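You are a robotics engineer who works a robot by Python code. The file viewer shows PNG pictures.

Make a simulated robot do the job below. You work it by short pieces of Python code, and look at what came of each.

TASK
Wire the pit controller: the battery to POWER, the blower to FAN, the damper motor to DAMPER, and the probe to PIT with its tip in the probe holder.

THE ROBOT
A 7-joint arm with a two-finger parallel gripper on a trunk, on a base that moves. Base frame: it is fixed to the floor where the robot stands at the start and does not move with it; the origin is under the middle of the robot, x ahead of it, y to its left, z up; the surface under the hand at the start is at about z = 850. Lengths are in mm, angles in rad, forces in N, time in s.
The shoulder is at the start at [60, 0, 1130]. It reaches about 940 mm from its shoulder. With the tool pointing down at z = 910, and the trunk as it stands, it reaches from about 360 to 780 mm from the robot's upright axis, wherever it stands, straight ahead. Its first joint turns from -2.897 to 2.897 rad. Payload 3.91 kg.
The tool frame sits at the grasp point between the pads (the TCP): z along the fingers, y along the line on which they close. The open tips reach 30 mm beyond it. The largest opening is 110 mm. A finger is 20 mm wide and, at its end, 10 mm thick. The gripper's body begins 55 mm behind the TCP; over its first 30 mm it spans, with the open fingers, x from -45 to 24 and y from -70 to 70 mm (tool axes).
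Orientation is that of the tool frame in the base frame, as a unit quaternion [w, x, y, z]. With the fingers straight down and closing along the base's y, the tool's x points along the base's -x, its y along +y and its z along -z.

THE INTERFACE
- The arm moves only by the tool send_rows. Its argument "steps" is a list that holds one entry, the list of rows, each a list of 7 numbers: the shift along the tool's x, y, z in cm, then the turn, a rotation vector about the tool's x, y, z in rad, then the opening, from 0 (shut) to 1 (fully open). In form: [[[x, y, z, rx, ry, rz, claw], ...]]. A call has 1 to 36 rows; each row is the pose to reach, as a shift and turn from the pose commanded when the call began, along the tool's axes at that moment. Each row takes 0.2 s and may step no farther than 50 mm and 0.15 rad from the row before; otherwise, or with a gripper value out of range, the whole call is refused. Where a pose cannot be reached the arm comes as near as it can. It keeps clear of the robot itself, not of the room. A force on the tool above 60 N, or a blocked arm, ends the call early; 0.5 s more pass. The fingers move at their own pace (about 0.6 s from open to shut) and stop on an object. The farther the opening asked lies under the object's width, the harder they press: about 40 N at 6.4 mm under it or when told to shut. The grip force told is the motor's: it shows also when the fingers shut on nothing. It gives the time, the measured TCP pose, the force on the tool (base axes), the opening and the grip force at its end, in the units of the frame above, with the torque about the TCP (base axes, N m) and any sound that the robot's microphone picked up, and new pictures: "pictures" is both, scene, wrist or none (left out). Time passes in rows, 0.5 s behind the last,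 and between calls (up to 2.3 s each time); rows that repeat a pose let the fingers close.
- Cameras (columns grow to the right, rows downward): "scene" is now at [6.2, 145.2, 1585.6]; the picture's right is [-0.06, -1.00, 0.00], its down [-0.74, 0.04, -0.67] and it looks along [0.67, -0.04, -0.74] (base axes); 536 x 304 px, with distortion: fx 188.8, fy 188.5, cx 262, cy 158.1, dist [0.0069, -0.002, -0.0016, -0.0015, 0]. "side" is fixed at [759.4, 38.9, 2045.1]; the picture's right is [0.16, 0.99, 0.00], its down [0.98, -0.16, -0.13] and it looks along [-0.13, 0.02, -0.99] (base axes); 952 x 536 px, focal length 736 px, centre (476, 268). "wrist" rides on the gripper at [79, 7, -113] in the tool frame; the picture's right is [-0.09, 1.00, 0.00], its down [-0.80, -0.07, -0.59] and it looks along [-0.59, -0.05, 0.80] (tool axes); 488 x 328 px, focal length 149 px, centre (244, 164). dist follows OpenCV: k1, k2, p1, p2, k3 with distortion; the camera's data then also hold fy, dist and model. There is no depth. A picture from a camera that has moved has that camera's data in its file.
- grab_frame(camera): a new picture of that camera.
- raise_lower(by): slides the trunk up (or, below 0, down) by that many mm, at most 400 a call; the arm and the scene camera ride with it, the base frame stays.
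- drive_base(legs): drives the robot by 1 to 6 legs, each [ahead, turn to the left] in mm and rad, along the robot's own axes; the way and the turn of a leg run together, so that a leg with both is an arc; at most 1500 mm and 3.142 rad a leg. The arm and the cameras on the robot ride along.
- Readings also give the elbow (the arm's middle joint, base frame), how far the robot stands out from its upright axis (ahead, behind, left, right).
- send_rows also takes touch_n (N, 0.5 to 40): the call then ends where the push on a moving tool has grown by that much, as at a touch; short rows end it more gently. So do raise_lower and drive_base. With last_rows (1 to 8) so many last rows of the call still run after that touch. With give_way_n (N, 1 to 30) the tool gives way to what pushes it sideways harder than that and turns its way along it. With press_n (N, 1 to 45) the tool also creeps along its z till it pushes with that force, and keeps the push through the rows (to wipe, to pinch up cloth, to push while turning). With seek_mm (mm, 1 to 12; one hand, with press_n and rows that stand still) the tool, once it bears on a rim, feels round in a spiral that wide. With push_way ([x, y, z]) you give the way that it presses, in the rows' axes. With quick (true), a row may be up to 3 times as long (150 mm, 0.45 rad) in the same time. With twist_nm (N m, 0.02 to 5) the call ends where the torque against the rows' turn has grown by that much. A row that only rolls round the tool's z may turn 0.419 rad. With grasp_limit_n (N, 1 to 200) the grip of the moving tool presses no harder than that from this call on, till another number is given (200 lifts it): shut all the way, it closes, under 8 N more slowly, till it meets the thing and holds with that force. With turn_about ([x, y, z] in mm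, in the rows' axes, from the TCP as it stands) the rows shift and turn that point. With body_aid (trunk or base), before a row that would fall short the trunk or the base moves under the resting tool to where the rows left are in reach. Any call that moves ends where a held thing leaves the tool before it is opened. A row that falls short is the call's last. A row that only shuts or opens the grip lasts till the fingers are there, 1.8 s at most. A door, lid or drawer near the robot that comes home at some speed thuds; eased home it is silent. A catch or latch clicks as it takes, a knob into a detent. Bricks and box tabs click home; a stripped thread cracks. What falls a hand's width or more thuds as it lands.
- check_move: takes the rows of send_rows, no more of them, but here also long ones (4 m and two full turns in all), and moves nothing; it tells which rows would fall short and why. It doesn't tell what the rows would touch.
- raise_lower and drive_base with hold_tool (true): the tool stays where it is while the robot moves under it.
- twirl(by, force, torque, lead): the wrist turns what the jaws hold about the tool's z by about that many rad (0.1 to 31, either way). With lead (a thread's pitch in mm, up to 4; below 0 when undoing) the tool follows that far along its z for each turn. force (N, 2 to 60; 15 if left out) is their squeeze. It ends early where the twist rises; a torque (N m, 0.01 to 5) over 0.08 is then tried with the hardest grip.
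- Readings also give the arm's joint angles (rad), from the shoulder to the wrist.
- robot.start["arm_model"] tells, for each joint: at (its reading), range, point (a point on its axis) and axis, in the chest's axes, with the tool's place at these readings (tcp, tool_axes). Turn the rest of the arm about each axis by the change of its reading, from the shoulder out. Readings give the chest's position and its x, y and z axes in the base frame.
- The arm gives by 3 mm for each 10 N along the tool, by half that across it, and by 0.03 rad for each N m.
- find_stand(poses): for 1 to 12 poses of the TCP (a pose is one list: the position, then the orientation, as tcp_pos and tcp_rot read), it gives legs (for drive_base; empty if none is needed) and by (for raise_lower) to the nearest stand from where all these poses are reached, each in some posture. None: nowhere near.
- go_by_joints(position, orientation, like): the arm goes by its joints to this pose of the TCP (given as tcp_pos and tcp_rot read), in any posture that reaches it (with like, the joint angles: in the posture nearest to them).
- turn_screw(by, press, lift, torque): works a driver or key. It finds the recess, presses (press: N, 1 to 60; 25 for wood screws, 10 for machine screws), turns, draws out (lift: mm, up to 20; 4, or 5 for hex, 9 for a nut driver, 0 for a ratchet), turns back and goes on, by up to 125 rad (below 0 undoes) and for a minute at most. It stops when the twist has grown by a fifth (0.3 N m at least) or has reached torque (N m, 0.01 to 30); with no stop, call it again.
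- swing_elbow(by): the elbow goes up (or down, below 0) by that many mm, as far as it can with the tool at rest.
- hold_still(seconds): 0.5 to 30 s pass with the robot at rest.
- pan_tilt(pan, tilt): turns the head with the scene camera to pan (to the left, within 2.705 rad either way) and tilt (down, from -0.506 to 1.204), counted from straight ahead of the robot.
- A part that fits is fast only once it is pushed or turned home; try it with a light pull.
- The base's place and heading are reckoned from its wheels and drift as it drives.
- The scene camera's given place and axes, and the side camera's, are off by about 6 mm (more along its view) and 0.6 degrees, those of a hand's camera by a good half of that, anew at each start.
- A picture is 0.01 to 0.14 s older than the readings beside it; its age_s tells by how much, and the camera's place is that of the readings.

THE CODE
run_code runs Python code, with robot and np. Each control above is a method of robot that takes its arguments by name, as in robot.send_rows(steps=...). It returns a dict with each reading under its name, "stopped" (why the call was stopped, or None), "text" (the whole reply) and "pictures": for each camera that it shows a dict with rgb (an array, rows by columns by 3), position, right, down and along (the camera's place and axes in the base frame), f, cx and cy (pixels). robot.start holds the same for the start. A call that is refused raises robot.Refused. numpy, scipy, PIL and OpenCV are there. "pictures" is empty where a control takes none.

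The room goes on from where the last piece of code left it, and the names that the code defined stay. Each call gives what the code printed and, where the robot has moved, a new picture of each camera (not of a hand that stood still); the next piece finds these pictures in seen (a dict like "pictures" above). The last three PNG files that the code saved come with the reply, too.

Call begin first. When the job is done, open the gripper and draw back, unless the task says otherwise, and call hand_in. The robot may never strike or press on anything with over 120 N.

Request:
begin()

```text
The code runs in /workdir/runs/start0.
t: 0.0
tcp_pos: [410.0, 39.6, 1224.7]
tcp_rot: [0.0, 0.0, 1.0, 0.0]
force: [-1.2, -0.5, -0.6]
moment: [0.01, 0.0, -0.02]
finger_gap: 110.3
grasp_force: 0.1
joint angles: [0.04, -0.073, 0.147, 1.988, 0.01, 1.227, 0.101]
elbow: [71.3, 5.9, 1512.0]
trunk travel left (down, up): [-575.0, 35.0]
robot x, y, heading: [2.7, -0.7, 0.003]
stands out: [455.0, 250.0, 258.0, 258.0]
chest position: [-0.0, -0.9, 1129.6]
chest axes: [[1.0, 0.0, 0.0], [0.0, 1.0, -0.0001], [0.0, 0.0001, 1.0]]
head pan, tilt: [-0.059, 0.836]
at 0 s; pictures: scene, wrist, side
```

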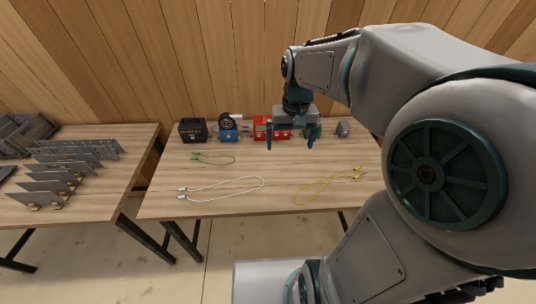

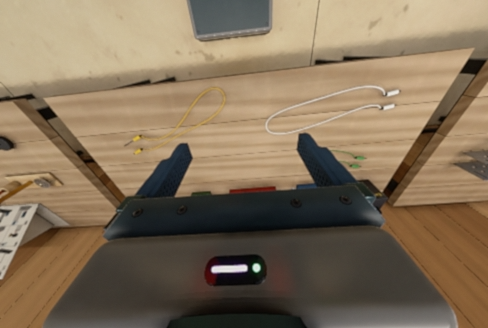

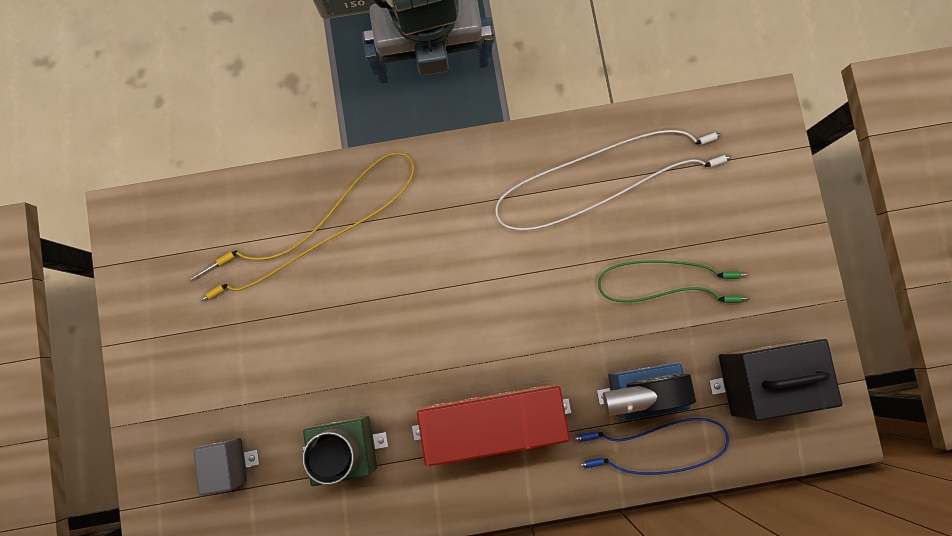

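```python
from PIL import Image
import cv2
print(robot.start.keys())
print(robot.start['arm_model'])
for k,v in robot.start['pictures'].items():
    print(k,{a:b for a,b in v.items() if a!='rgb'})
def zoom(p,box,s=4,name='z.png'):
    im=Image.fromarray(p['rgb'] if isinstance(p,dict) else p).crop(box)
    im=im.resize((int(im.width*s),int(im.height*s)),Image.BICUBIC); im.save(name)
zoom(robot.start['pictures']['scene'],(160,95,380,215),5,'a.png')
zoom(robot.start['pictures']['side'],(480,100,900,500),3,'b.png')
zoom(robot.start['pictures']['side'],(160,130,580,520),3,'c.png')
```

```text
dict_keys(['stopped', 'text', 't', 'tcp_pos', 'tcp_rot', 'force', 'moment', 'finger_gap', 'grasp_force', 'joint angles', 'elbow', 'trunk travel left (down, up)', 'robot x, y, heading', 'stands out', 'chest position', 'chest axes', 'head pan, tilt', 'pictures', 'arm_model'])
{'at': [0.04014, -0.07313, 0.14626, 1.98776, 0.01134, 1.22627, 0.1021], 'range': [[-2.86234, 2.86234], [-1.46608, 2.05949], [-2.56563, 2.56563], [0.03491, 2.56563], [-2.86234, 2.86234], [-2.00713, 2.00713], [-3.00197, 3.00197]], 'point': [[60.0, -0.1, -159.9], [60.0, -0.1, 0.1], [51.7, 0.2, 113.8], [69.7, 5.0, 381.8], [187.2, 17.4, 379.5], [410.1, 40.2, 299.2], [410.1, 40.2, 229.2]], 'axis': [[0.0, 0.0001, -1.0], [0.0401, 0.9992, 0.0001], [-0.0731, 0.0028, 0.9973], [-0.1055, 0.9944, -0.0106], [0.9364, 0.0957, -0.3377], [-0.1017, 0.9948, 0.0001], [0.0001, 0.0001, -1.0]], 'slides': [False, False, False, False, False, False, False], 'tcp': [410.1, 40.2, 94.2], 'tool_axes': [[-1.0, 0.0002, -0.0001], [0.0002, 1.0, 0.0001], [0.0001, 0.0001, -1.0]]}
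scene {'position': array([   6.2,  145.2, 1585.6]), 'right': array([-5.860e-02, -9.983e-01,  1.000e-04]), 'down': array([-0.7407,  0.0435, -0.6704]), 'along': array([ 0.6693, -0.0394, -0.742 ]), 'f': 188.8, 'cx': 262.0, 'cy': 158.1, 'fy': 188.5, 'dist': array([ 0.0069, -0.002 , -0.0016, -0.0015,  0.    ]), 'model': 'radial', 'age_s': 0.022}
wrist {'position': array([ 331.4,   47.1, 1336.4]), 'right': array([ 0.0887,  0.9961, -0.0021]), 'down': array([ 0.801 , -0.0702,  0.5945]), 'along': array([ 0.592 , -0.0544, -0.8041]), 'f': 149.3, 'cx': 244.0, 'cy': 164.0, 'age_s': 0.038}
side {'position': array([ 759.4,   38.9, 2045.1]), 'right': array([0.1612, 0.9869, 0.    ]), 'down': array([ 0.979 , -0.1599, -0.1268]), 'along': array([-0.1251,  0.0204, -0.9919]), 'f': 736.3, 'cx': 476.0, 'cy': 268.0, 'age_s': 0.049}
at 0 s; pictures: a.png, b.png, c.png
```

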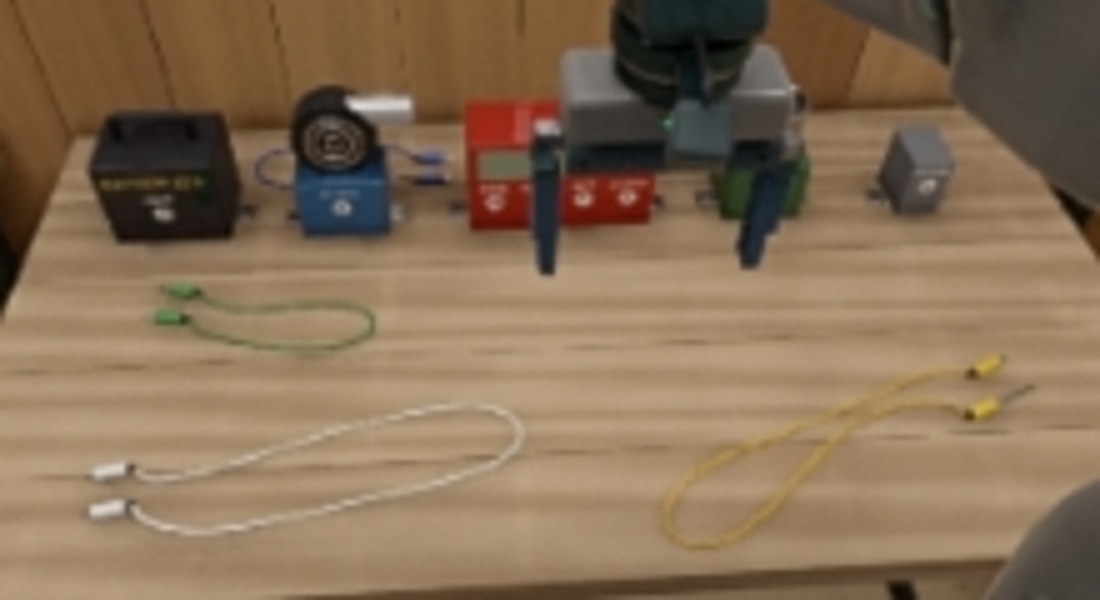

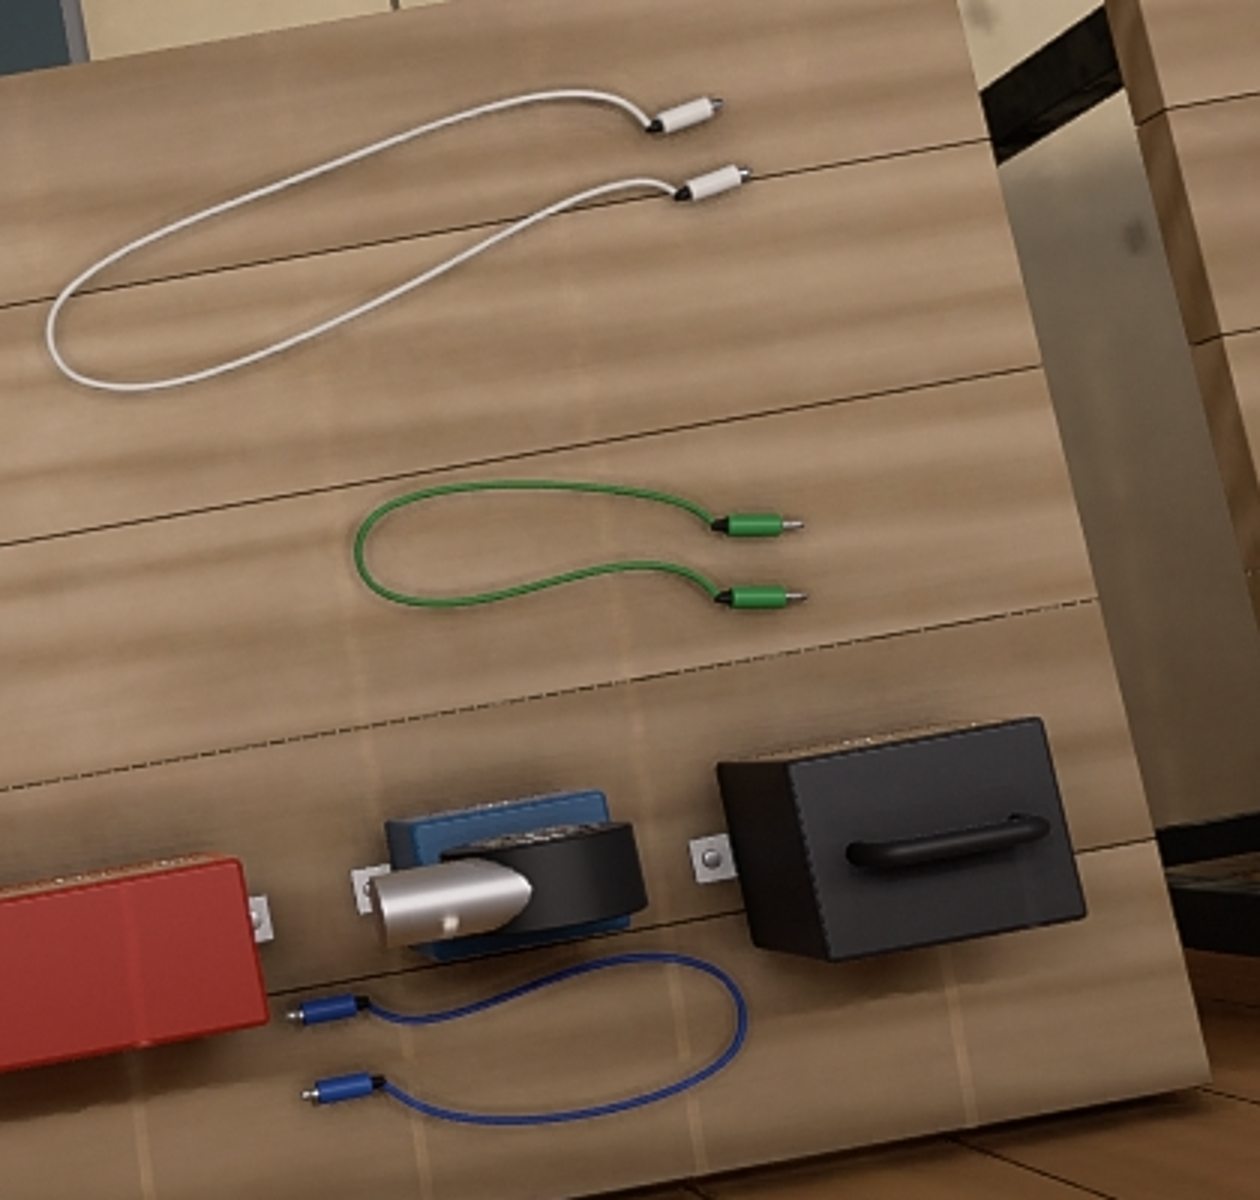

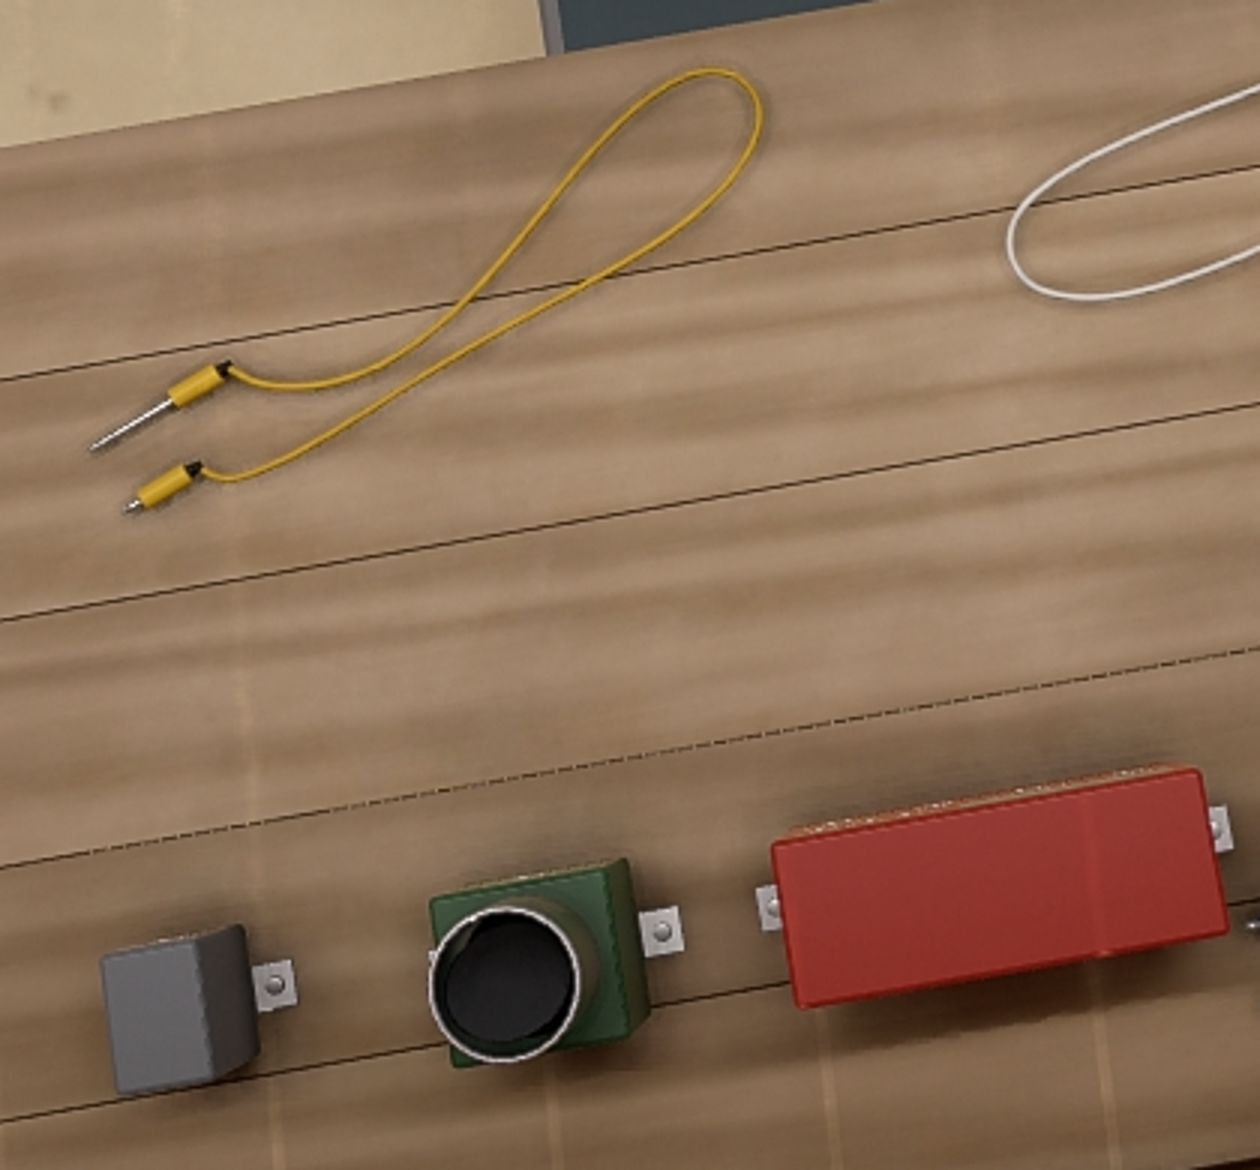

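```python
from scipy.spatial.transform import Rotation as Rot
np.set_printoptions(precision=2,suppress=True,linewidth=150)
def ray(p,u,v):
    if 'dist' in p and p.get('dist') is not None:
        K=np.array([[p['f'],0,p['cx']],[0,p.get('fy',p['f']),p['cy']],[0,0,1]])
        x,y=cv2.undistortPoints(np.array([[[u,v]]],float),K,np.array(p['dist']))[0,0]
    else:
        x,y=(u-p['cx'])/p['f'],(v-p['cy'])/p['f']
    d=np.array(p['along'])+x*np.array(p['right'])+y*np.array(p['down'])
    return np.array(p['position'],float),d/np.linalg.norm(d)
def onz(p,u,v,z):
    o,d=ray(p,u,v); return o+d*(z-o[2])/d[2]
def onx(p,u,v,x):
    o,d=ray(p,u,v); return o+d*(x-o[0])/d[0]
def proj(p,P):
    q=np.array(P,float)-p['position']
    c=np.array([q@p['right'],q@p['down'],q@p['along']])
    if 'dist' in p and p.get('dist') is not None:
        K=np.array([[p['f'],0,p['cx']],[0,p.get('fy',p['f']),p['cy']],[0,0,1]])
        return cv2.projectPoints(c[None],np.zeros(3),np.zeros(3),K,np.array(p['dist']))[0][0,0]
    return np.array([p['cx']+p['f']*c[0]/c[2],p['cy']+p['f']*c[1]/c[2]])
def tri(rays):
    A=np.zeros((3,3));b=np.zeros(3)
    for o,d in rays:
        M=np.eye(3)-np.outer(d,d);A+=M;b+=M@o
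    P=np.linalg.solve(A,b)
    return P,[float(np.linalg.norm(np.cross(P-o,d))) for o,d in rays]
S0=robot.start['pictures']['side']
pts={'tabFL':(793,73),'tabFR':(86,191),'tabBL':(884,463),
'w1 tip':(720.5,134.5),'w1 rear':(697,142.5),'w2 tip':(730,157.5),'w2 rear':(706,165),
'g1 tip':(748,274.5),'g1 rear':(718,275),'g2 tip':(749,299),'g2 rear':(719,299),
'b1 tip':(575.5,439),'b1 rear':(602,434),'b2 tip':(580.5,465.5),'b2 rear':(608,460.5),
'probe tip':(190,280),'probe rear':(236,252.5),'y tip':(201,300),'y rear':(226,286),
'bat FR':(719.5,354),'blow FR':(609,374),'ctl FL':(557,385),'damp FL':(369,416),'hold FL':(241,438)}
for k,(u,v) in pts.items(): print(k,onz(S0,u,v,855 if ('tip' in k or 'rear' in k) else 850))
```

```text
tabFL [366.6  647.02 850.  ]
tabFR [ 377.33 -554.13  850.  ]
tabBL [1019.87  650.64  850.  ]
w1 tip [453.46 502.1  855.  ]
w1 rear [460.63 460.67 855.  ]
w2 tip [494.66 509.68 855.  ]
w2 rear [500.78 467.76 855.  ]
g1 tip [691.2  498.59 855.  ]
g1 rear [684.13 450.23 855.  ]
g2 tip [730.62 491.89 855.  ]
g2 rear [722.79 443.91 855.  ]
b1 tip [903.94 174.8  855.  ]
b1 rear [903.08 217.6  855.  ]
b2 tip [945.45 175.29 855.  ]
b2 rear [944.87 219.46 855.  ]
probe tip [ 553.75 -398.78  855.  ]
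probe rear [ 520.89 -319.51  855.  ]
y tip [ 589.06 -384.86  855.  ]
y rear [ 572.93 -342.17  855.  ]
bat FR [809.92 428.4  850.  ]
blow FR [812.59 246.71 850.  ]
ctl FL [816.32 161.19 850.  ]
damp FL [ 816.09 -143.36  850.  ]
hold FL [ 817.31 -349.06  850.  ]
at 0 s; pictures: none, as the robot has not moved
```

```python
last=robot.start
def Rq(q): return Rot.from_quat([q[1],q[2],q[3],q[0]])
def toq(R):
    q=R.as_quat(); return [float(q[3]),float(q[0]),float(q[1]),float(q[2])]
R0=Rq([0,0,1,0])
def ori(psi,th,flip=False):
    # psi: heading (deg) towards which fingers lean; th: lean (deg)
    R=Rot.from_euler('z',psi,degrees=True)*Rot.from_euler('y',-th,degrees=True)*R0
    if flip: R=R*Rot.from_euler('z',180,degrees=True)
    return R
def cur(): return np.array(last['tcp_pos'],float),Rq(last['tcp_rot'])
claw=1.0
def rows_to(way,c=None,step=30,astep=0.12,start=None):
    p0,Rs=start if start else cur()
    c=claw if c is None else c
    rows=[];pp,Rp=p0,Rs
    for P,R in way:
        P=np.array(P,float); R=Rp if R is None else R
        rv=(Rp.inv()*R).as_rotvec()
        n=max(1,int(np.ceil(np.linalg.norm(P-pp)/step)),int(np.ceil(np.linalg.norm(rv)/astep)))
        for i in range(1,n+1):
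            p=pp+(P-pp)*i/n; r=Rp*Rot.from_rotvec(rv*i/n)
            rows.append([float(x) for x in list(Rs.inv().apply(p-p0)/10)+list((Rs.inv()*r).as_rotvec())+[c]])
        pp,Rp=P,R
    return rows
def rep(r,full=False):
    if full: print(r['text']); return
    print('pos',np.array(r['tcp_pos']),'F',np.array(r['force']),'M',np.array(r['moment']),'gap',r['finger_gap'],'gf',r['grasp_force'],'stop:',r['stopped'])
    for l in r['text'].split('\n'):
        if not any(l.startswith(k) for k in ['t:','tcp_','force:','moment:','finger_gap','grasp_force','joint angles','elbow','trunk travel','robot x','stands out','chest','head pan']): print('   >',l)
def go(way,c=None,step=30,astep=0.12,pics='none',hold=0,**kw):
    global last,claw
    if isinstance(way,tuple): way=[way]
    if c is not None: claw=c
    rows=rows_to(way,claw,step,astep)
    rows+= [rows[-1]]*hold
    assert len(rows)<=36,len(rows)
    if pics!='none': kw['pictures']=pics
    last=robot.send_rows(steps=[rows],**kw); rep(last); return last
def chk(way,step=30,astep=0.12):
    if isinstance(way,tuple): way=[way]
    r=robot.check_move(steps=[rows_to(way,None,step,astep)]); print(r['text']); return r
print(ori(0,30).as_matrix())
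chk([((600,45,1080),ori(0,20)),((720,45,950),ori(0,35))])
```

```text
[[-0.87  0.    0.5 ]
 [ 0.    1.    0.  ]
 [-0.5   0.   -0.87]]
every row is in reach
at 0 s; pictures: scene, wrist, side
```

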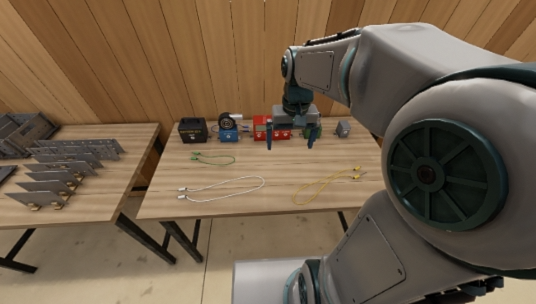

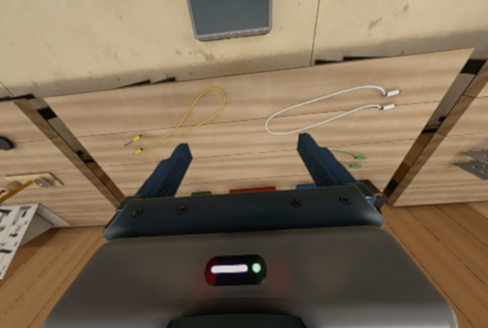

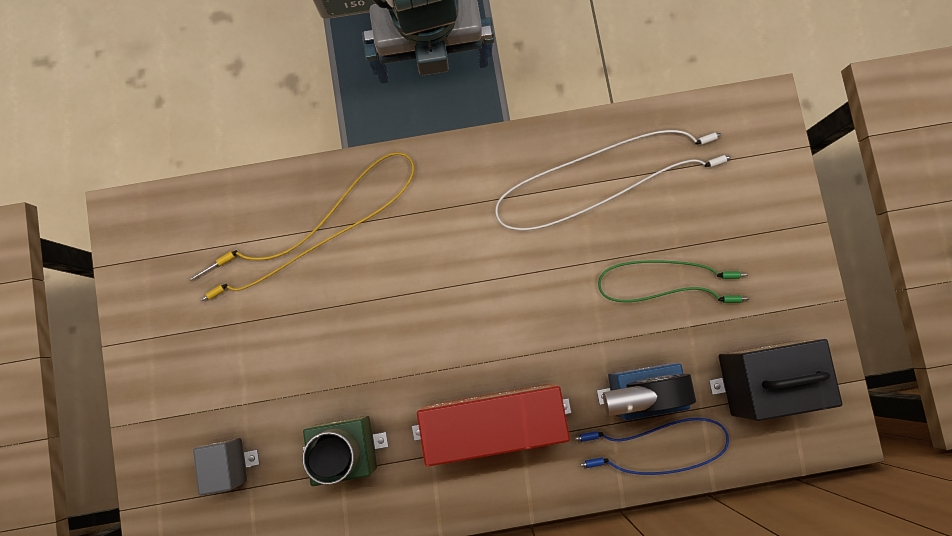

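```python
r=go([((600,45,1080),ori(0,20)),((730,45,945),ori(0,35))],pics='both')
rep(r,True)
views={}
def wz(p,name='w.png',box=(94,44,394,214),s=4):
    im=Image.fromarray(p['rgb']).crop(box); im=im.resize((int(im.width*s),int(im.height*s)),Image.BICUBIC).rotate(180); im.save(name)
views['c0']=r['pictures']['wrist']; wz(views['c0'])
```

```text
pos [732.2  43.8 946.2] F [0.2 0.4 0.5] M [ 0.    0.   -0.02] gap 110.3 gf 0.0 stop: None
   > joints allow a turn about the tool's z of: [4.014, -4.189]
t: 3.5
tcp_pos: [732.2, 43.8, 946.2]
tcp_rot: [0.301, 0.001, 0.954, 0.002]
force: [0.2, 0.4, 0.5]
moment: [0.0, 0.0, -0.02]
finger_gap: 110.3
grasp_force: 0.0
joint angles: [-0.105, 0.826, -0.038, 1.628, -0.229, 0.082, 0.311]
elbow: [362.2, 31.7, 1357.6]
joints allow a turn about the tool's z of: [4.014, -4.189]
trunk travel left (down, up): [-575.0, 35.0]
robot x, y, heading: [2.7, -0.7, 0.003]
stands out: [757.0, 250.0, 258.0, 258.0]
chest position: [-0.3, -0.8, 1129.7]
chest axes: [[1.0, 0.0, 0.0003], [0.0, 1.0, -0.0002], [-0.0003, 0.0002, 1.0]]
head pan, tilt: [-0.059, 0.836]
at 4 s; pictures: scene, wrist, side, w.png
```

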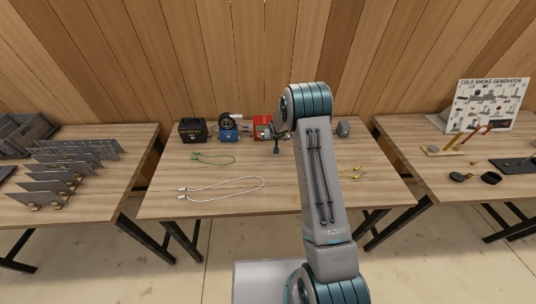

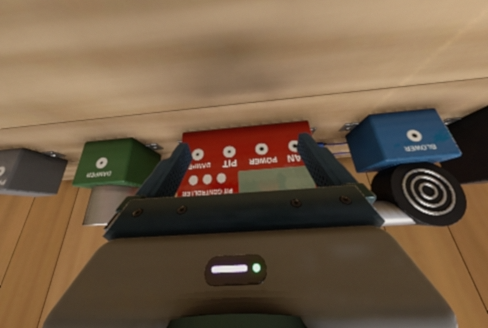

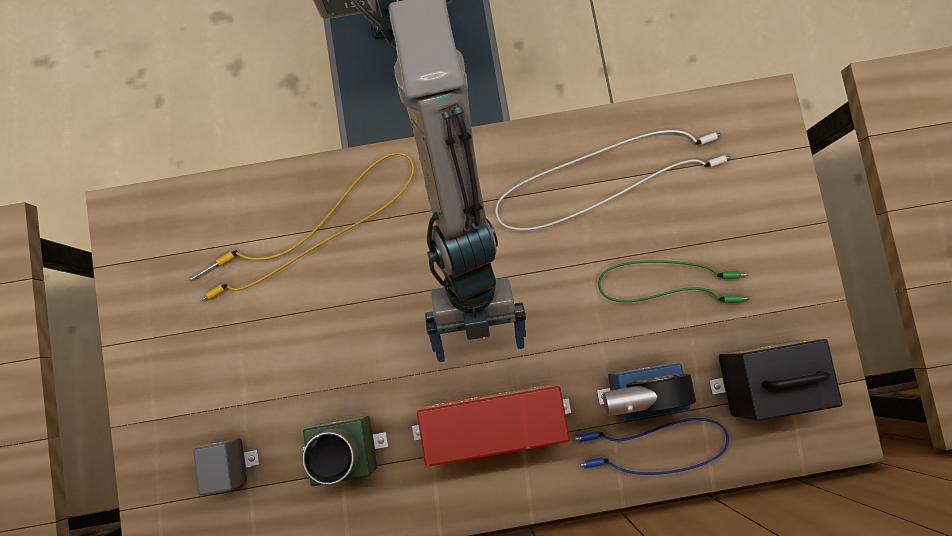

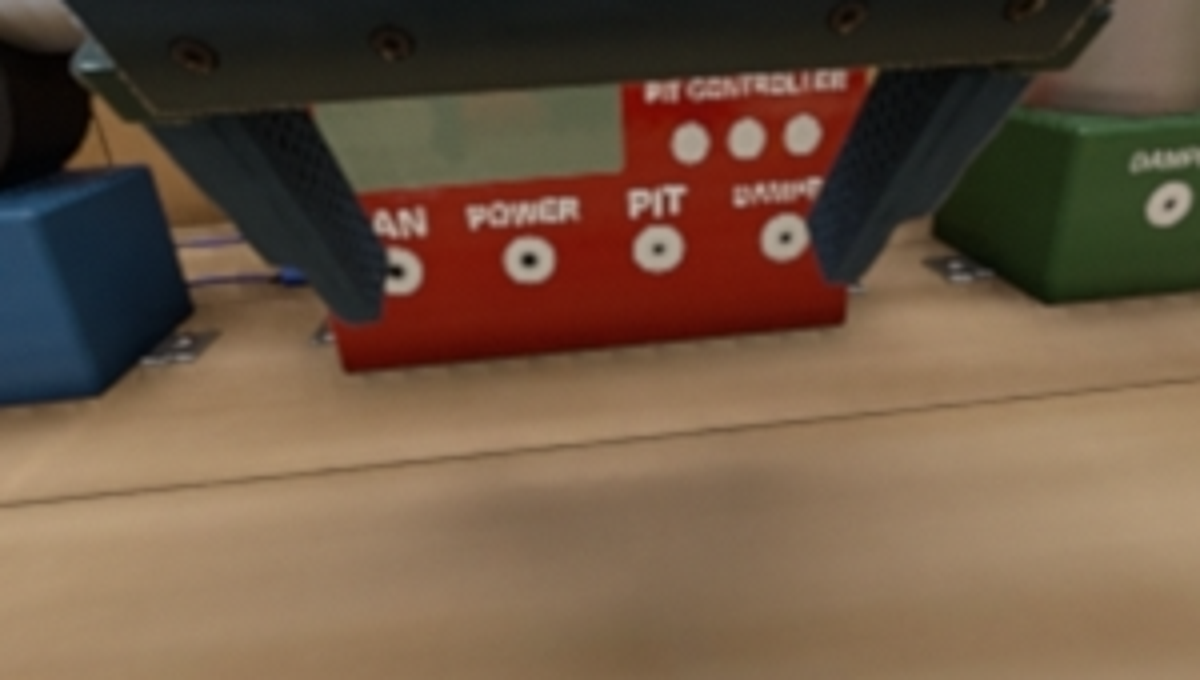

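```python
for k,y in [('c1',100),('c2',0),('dm',-195),('ho',-380)]:
    r=go(((762,y,915),ori(0,35)),pics='wrist',hold=2)
    views[k]=r['pictures']['wrist']; print(r['joint angles'])
def mont(ps,name,box=(164,104,324,204),s=5,cols=2):
    ims=[Image.fromarray(p['rgb']).crop(box).resize((int((box[2]-box[0])*s),int((box[3]-box[1])*s)),Image.BICUBIC).rotate(180) for p in ps]
    w,h=ims[0].size; rows=(len(ims)+cols-1)//cols
    M=Image.new('RGB',(w*cols,h*rows))
    for i,im in enumerate(ims): M.paste(im,((i%cols)*w,(i//cols)*h))
    M.save(name)
mont([views[k] for k in ['c1','c2','dm','ho']],'m.png')
```

```text
pos [760.  103.4 913. ] F [-0.6  0.  -0.5] M [-0.02  0.   -0.01] gap 110.3 gf 0.1 stop: None
   > mean force: [0.25, 0.23, -0.09]
   > joints allow a turn about the tool's z of: [3.84, -4.189]
[-0.26, 0.96, -0.131, 1.466, -0.178, 0.124, 0.389]
pos [761.1  -0.6 915. ] F [ 0.6  0.7 -0.1] M [ 0.01  0.02 -0.02] gap 110.3 gf 0.1 stop: None
   > mean force: [0.25, 0.0, -0.11]
   > joints allow a turn about the tool's z of: [4.014, -4.014]
[0.019, 0.935, 0.031, 1.501, -0.25, 0.098, 0.23]
pos [ 762.5 -196.2  916. ] F [-0.3 -0.9 -1.1] M [ 0.   -0.02  0.  ] gap 110.3 gf 0.2 stop: None
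   > mean force: [-0.29, -0.35, -0.35]
   > joints allow a turn about the tool's z of: [4.189, -3.491]
[0.553, 1.044, 0.393, 1.337, -0.36, 0.239, -0.119]
pos [ 763.5 -377.8  914.9] F [0.3 0.  0.2] M [ 0.03 -0.03  0.02] gap 110.3 gf 0.0 stop: None
   > mean force: [-0.08, -0.44, 0.11]
   > joints allow a turn about the tool's z of: [4.014, -2.793]
[0.801, 1.311, 0.627, 0.834, -0.356, 0.586, -0.518]
at 10 s; pictures: scene, wrist, side, m.png
```

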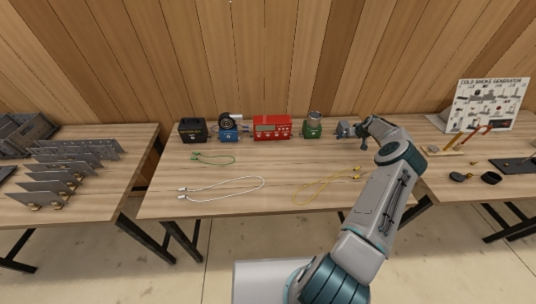

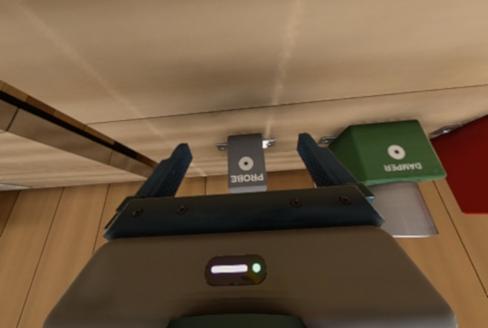

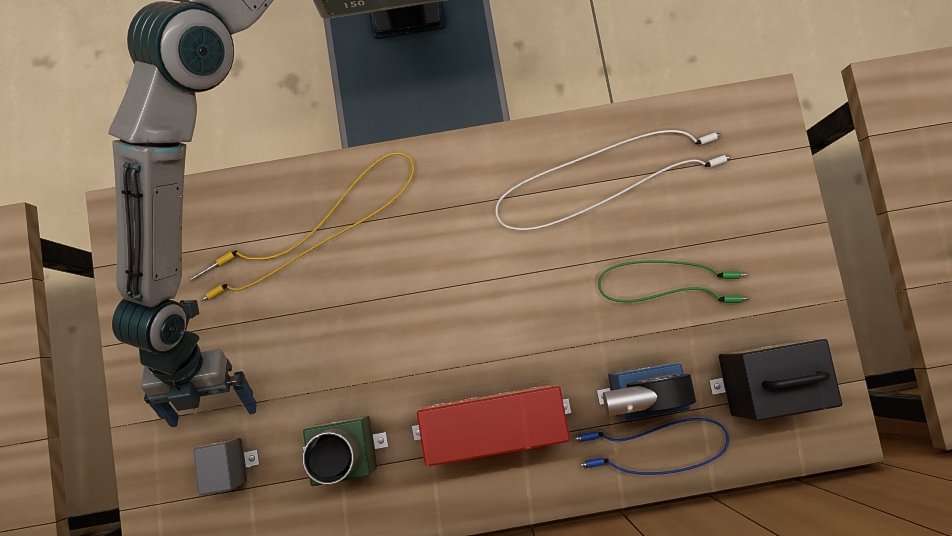

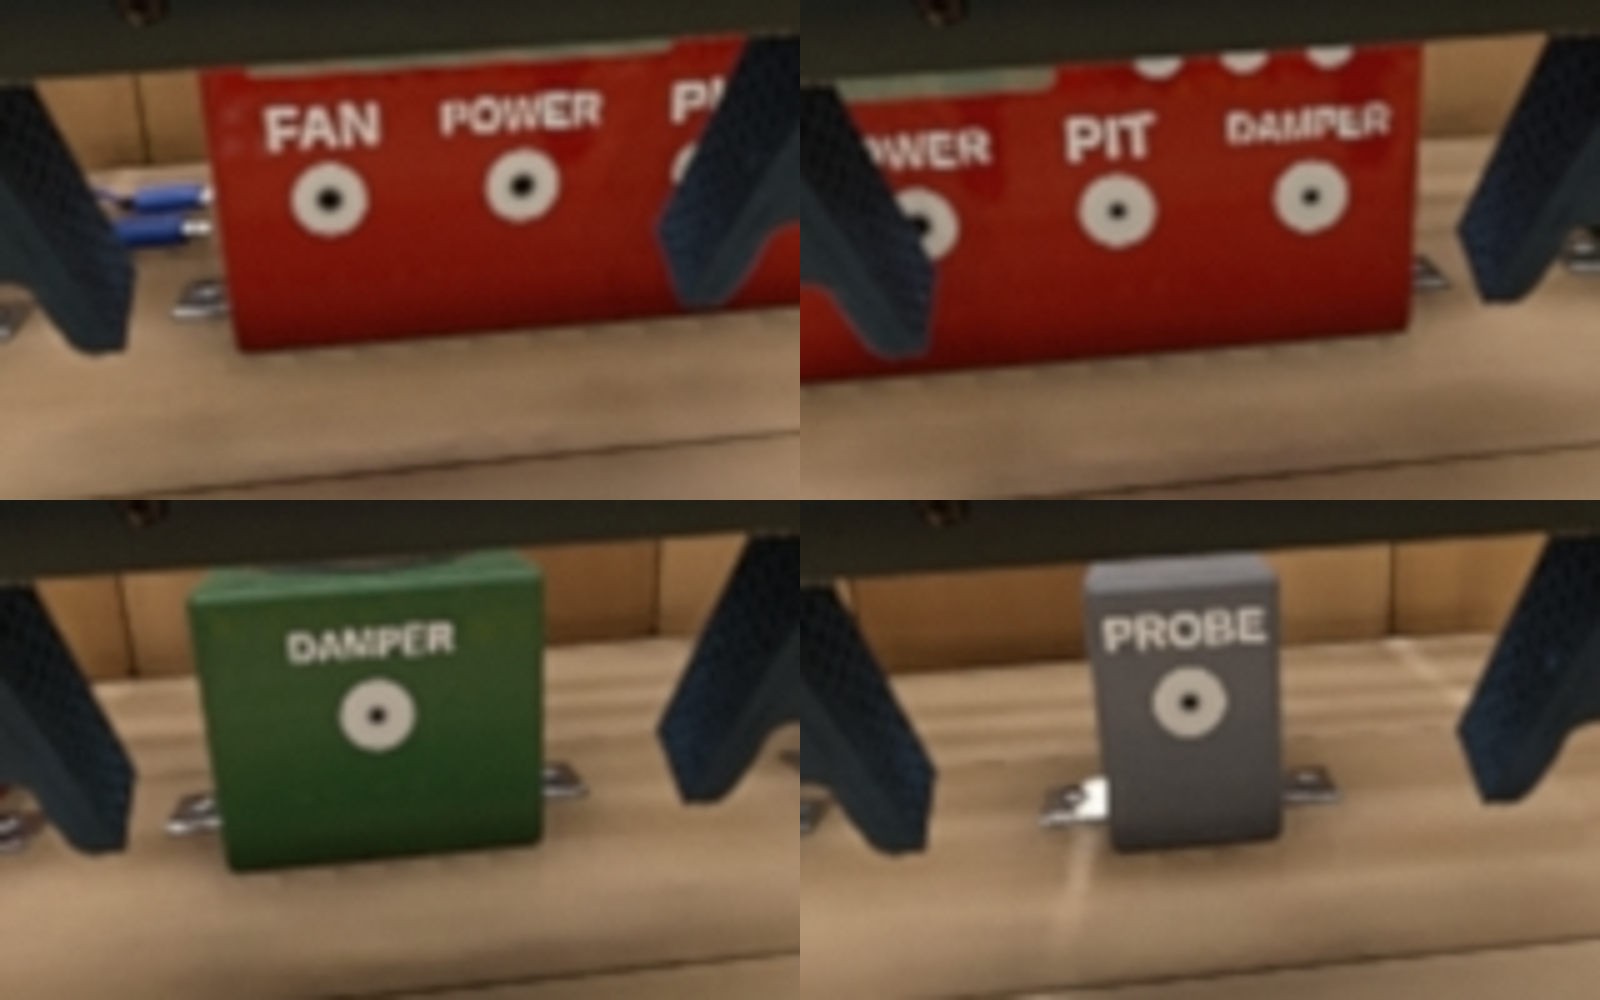

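```python
def rep(r,full=False):
    if full: print(r['text']); return
    print('pos',np.array(r['tcp_pos']),'F',np.array(r['force']),'M',np.array(r['moment']),'gap',r['finger_gap'],'gf',r['grasp_force'],'elbow',np.round(r['elbow']),'stop:',r['stopped'])
    for l in r['text'].split('\n'):
        if not any(l.startswith(k) for k in ['t:','tcp_','force:','moment:','finger_gap','grasp_force','joint angles','elbow','trunk travel','robot x','stands out','chest','head pan','joints allow']): print('   >',l)
print(last['elbow'])
r=go([((700,-380,960),ori(0,35)),((700,305,960),ori(0,35)),((760,305,915),ori(0,35))],pics='wrist',hold=2,step=35)
views['bl']=r['pictures']['wrist']; print(r['joint angles'])
chk(((760,500,915),ori(0,35)))
```

```text
[339.4, -252.6, 1198.0]
pos [759.  301.3 914.9] F [ 0.7 -0.1 -0.6] M [ 0.02  0.01 -0.02] gap 110.3 gf 0.1 elbow [ 349.  215. 1254.] stop: None
   > mean force: [0.18, 0.24, -0.45]
[-0.677, 1.134, -0.394, 1.129, 0.073, 0.384, 0.543]
would fall short: row 6, 7 (row 6: the arm is stretched; short by 26.0 mm and 0.0 rad; no clear posture reaches the last pose from here; it does with the base 200.0 mm ahead and 0.0 to the left; with body_aid the robot looks for a place from which the rows are in reach)
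at 16 s; pictures: scene, wrist, side
```

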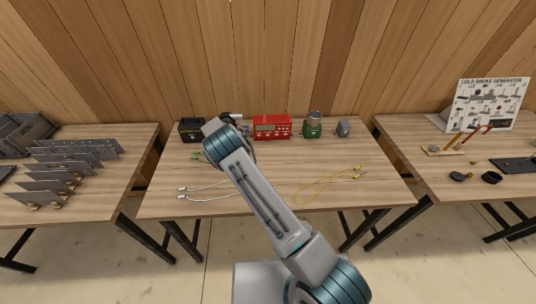

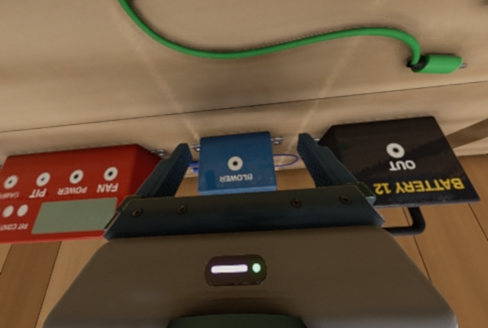

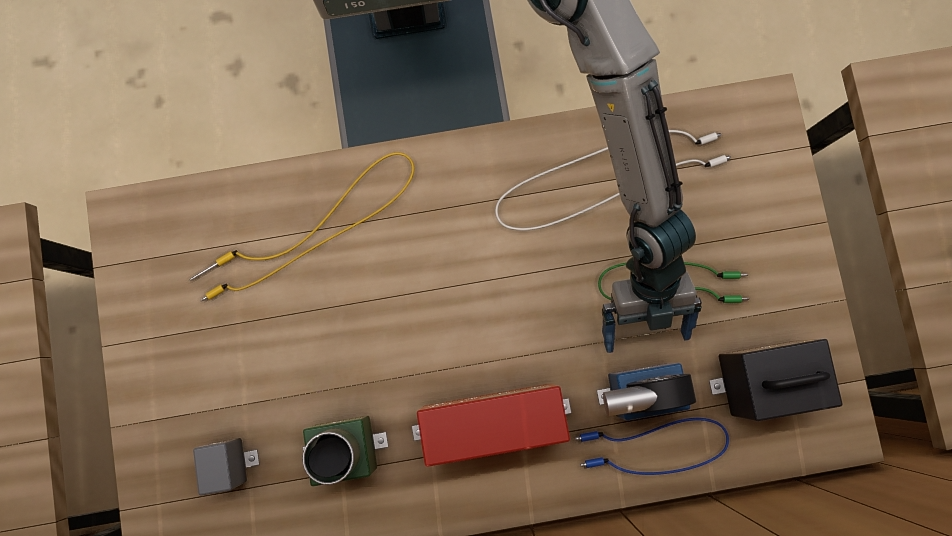

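```python
r=go([((700,305,980),ori(0,35)),((560,250,1100),ori(0,0))],pics='both')
r=robot.pan_tilt(pan=0,tilt=1.2); last=r
sc=r['pictures']['scene']; zoom(sc,(118,60,418,304),4,'a.png')
print(onz(S0,380,12,950),onz(S0,380,12,1050),onz(S0,410,35,300))
W0=robot.start['pictures']['wrist']; SC0=robot.start['pictures']['scene']
print(tri([ray(W0,271,30),ray(SC0,233,262)]))
print(r['stands out'])
```

```text
pos [ 559.8  248.7 1100.2] F [ 0.5 -0.3  0.2] M [ 0.02  0.   -0.01] gap 110.3 gf 0.0 elbow [ 256.  126. 1430.] stop: None
[197.3  -21.96 950.  ] [ 248.63  -16.41 1050.  ] [-64.5    6.88 300.  ]
(array([264.59, 222.08, 501.33]), [56.71141321257352, 56.711413212573355])
[613.0, 250.0, 318.0, 258.0]
at 20 s; pictures: scene, wrist, side, a.png
```

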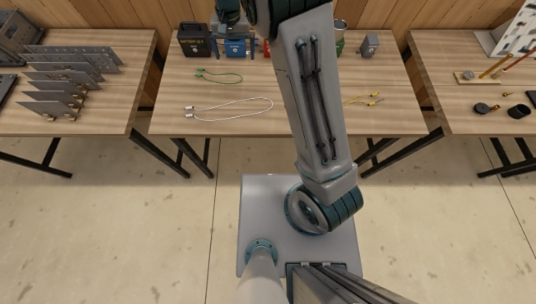

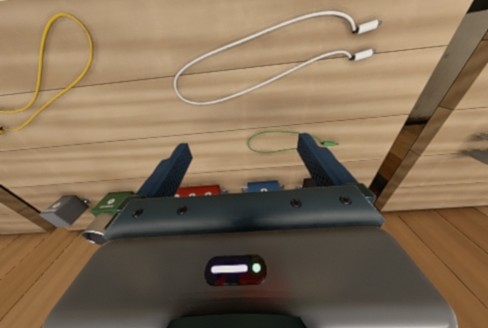

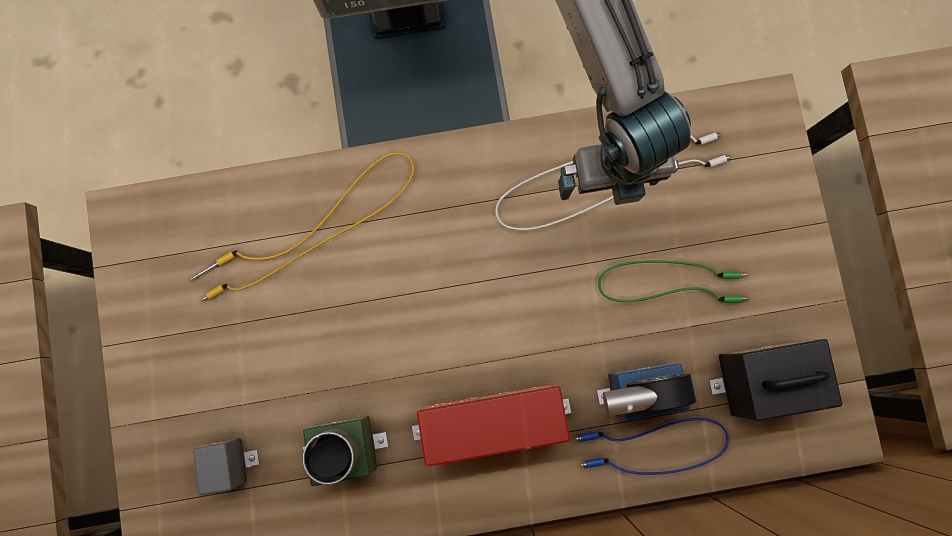

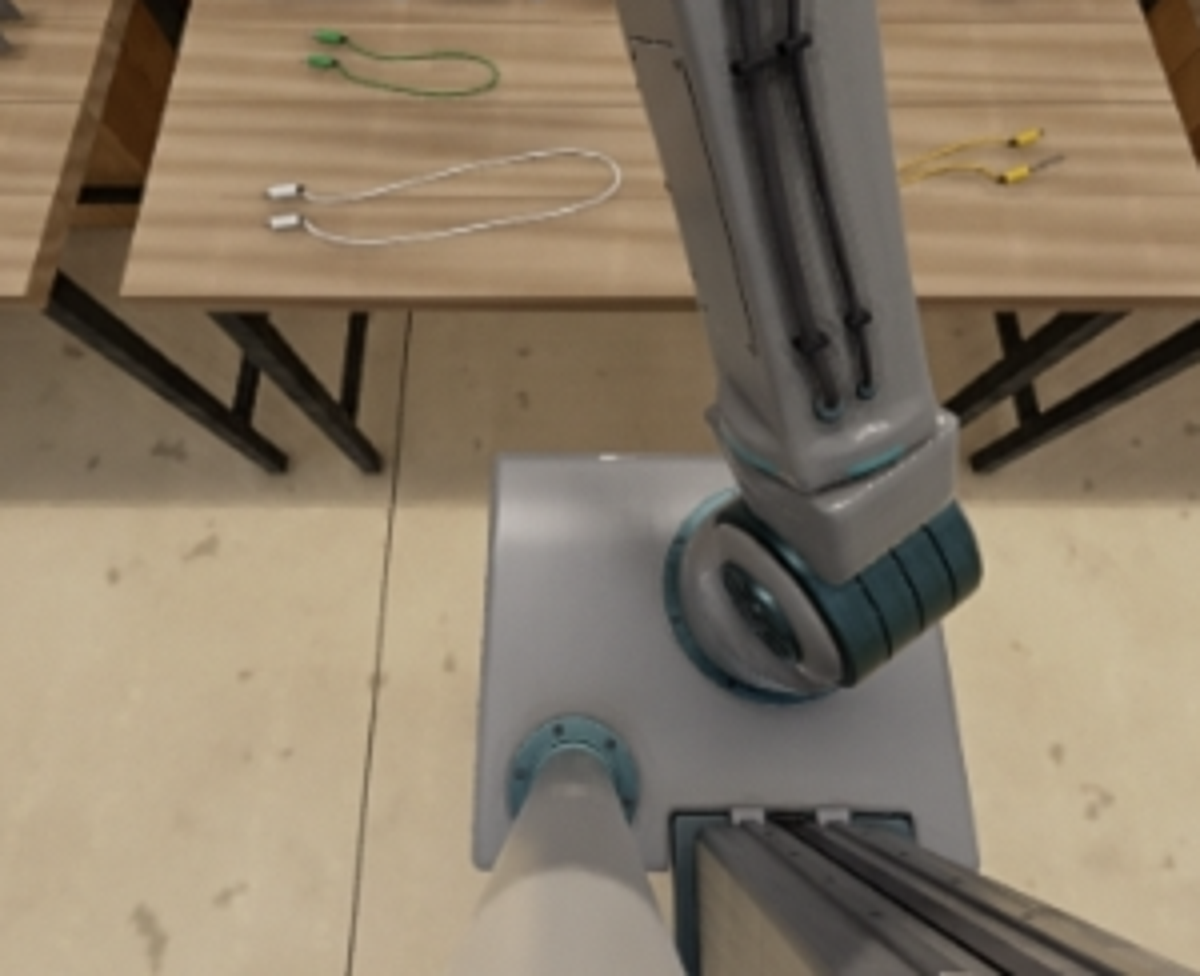

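```python
for z in (850,900,950,1000):
    print(z,onz(sc,270,174,z),onz(sc,243,174,z),onz(S0,370,11,z),onz(S0,325,18,z))
print('table edge',onz(sc,270,134.5,850))
zoom(S0,(300,0,520,160),5,'a.png')
poses=[[800,500,905]+toq(ori(0,35)),[945,200,875]+toq(ori(-90,0)),[800,-385,905]+toq(ori(0,35))]
print(robot.find_stand(poses=poses)['text'])
```

```text
850 [189.78 119.21 850.  ] [189.67 224.56 850.  ] [141.42 -44.16 850.  ] [ 141.52 -121.94  850.  ]
900 [175.11 121.4  900.  ] [175.01 219.33 900.  ] [167.28 -40.69 900.  ] [ 167.37 -115.21  900.  ]
950 [160.44 123.59 950.  ] [160.34 214.09 950.  ] [193.13 -37.21 950.  ] [ 193.22 -108.48  950.  ]
1000 [ 145.77  125.78 1000.  ] [ 145.68  208.86 1000.  ] [ 218.99  -33.74 1000.  ] [ 219.07 -101.76 1000.  ]
table edge [363.76 116.77 850.  ]
legs: [[0.0, 0.244], [309.2, 0.0], [0.0, -0.244]]
by: 0.0
at 20 s; pictures: scene, wrist, side, a.png
```

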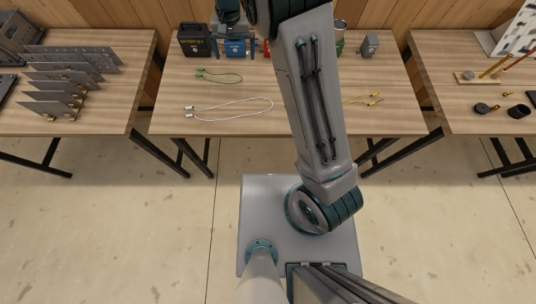

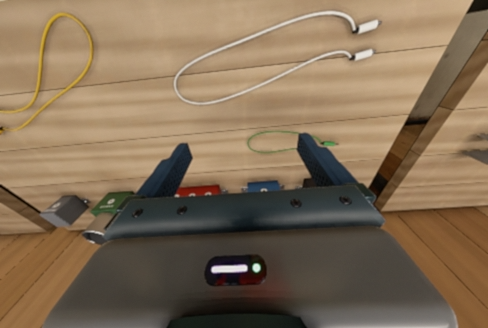

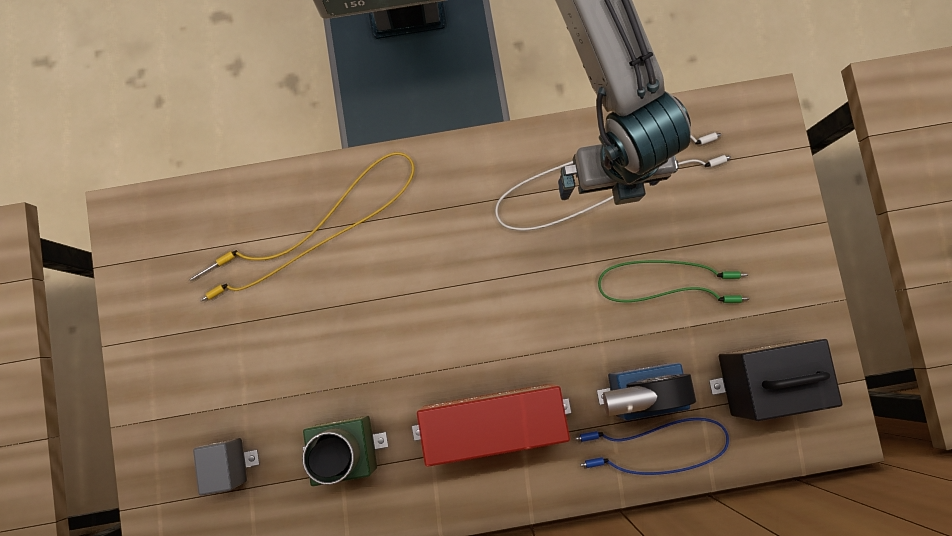

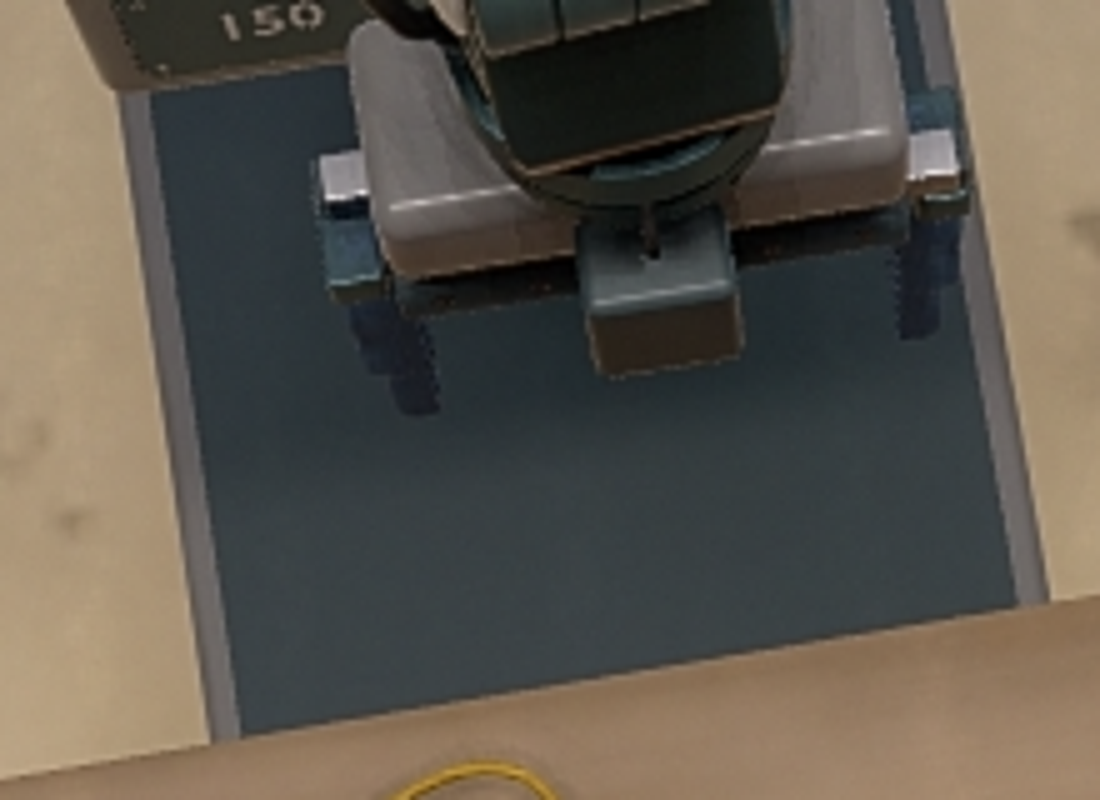

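```python
r=go(((480,60,1150),ori(0,0)))
last=robot.raise_lower(by=30); rep(last)
last=robot.drive_base(legs=[[0,0.87],[170,0],[0,-0.87]]); rep(last,True)
```

```text
pos [ 478.5   64.5 1149.9] F [ 0.3 -0.8  0.9] M [ 0.    0.   -0.01] gap 110.3 gf 0.0 elbow [ 159.   29. 1500.] stop: None
pos [ 479.2   65.  1178.6] F [-0.3  0.  -0.6] M [ 0.   -0.03  0.  ] gap 110.3 gf 0.2 elbow [ 156.   34. 1528.] stop: None
t: 28.6
tcp_pos: [585.5, 197.7, 1179.7]
tcp_rot: [0.002, -0.005, 1.0, -0.003]
force: [0.6, 0.1, -0.1]
moment: [-0.03, 0.0, -0.04]
finger_gap: 110.3
grasp_force: 0.1
joint angles: [-0.45, 0.176, -0.332, 1.923, 0.059, 1.049, 0.098]
elbow: [263.4, 158.5, 1527.8]
trunk travel left (down, up): [-603.0, 7.0]
robot x, y, heading: [108.3, 126.5, 0.01]
stands out: [524.0, 259.0, 258.0, 258.0]
chest position: [107.4, 126.3, 1158.2]
chest axes: [[0.9999, 0.012, 0.0001], [-0.012, 0.9999, -0.0002], [-0.0001, 0.0002, 1.0]]
head pan, tilt: [0.002, 1.201]
at 29 s; pictures: scene, wrist, side
```

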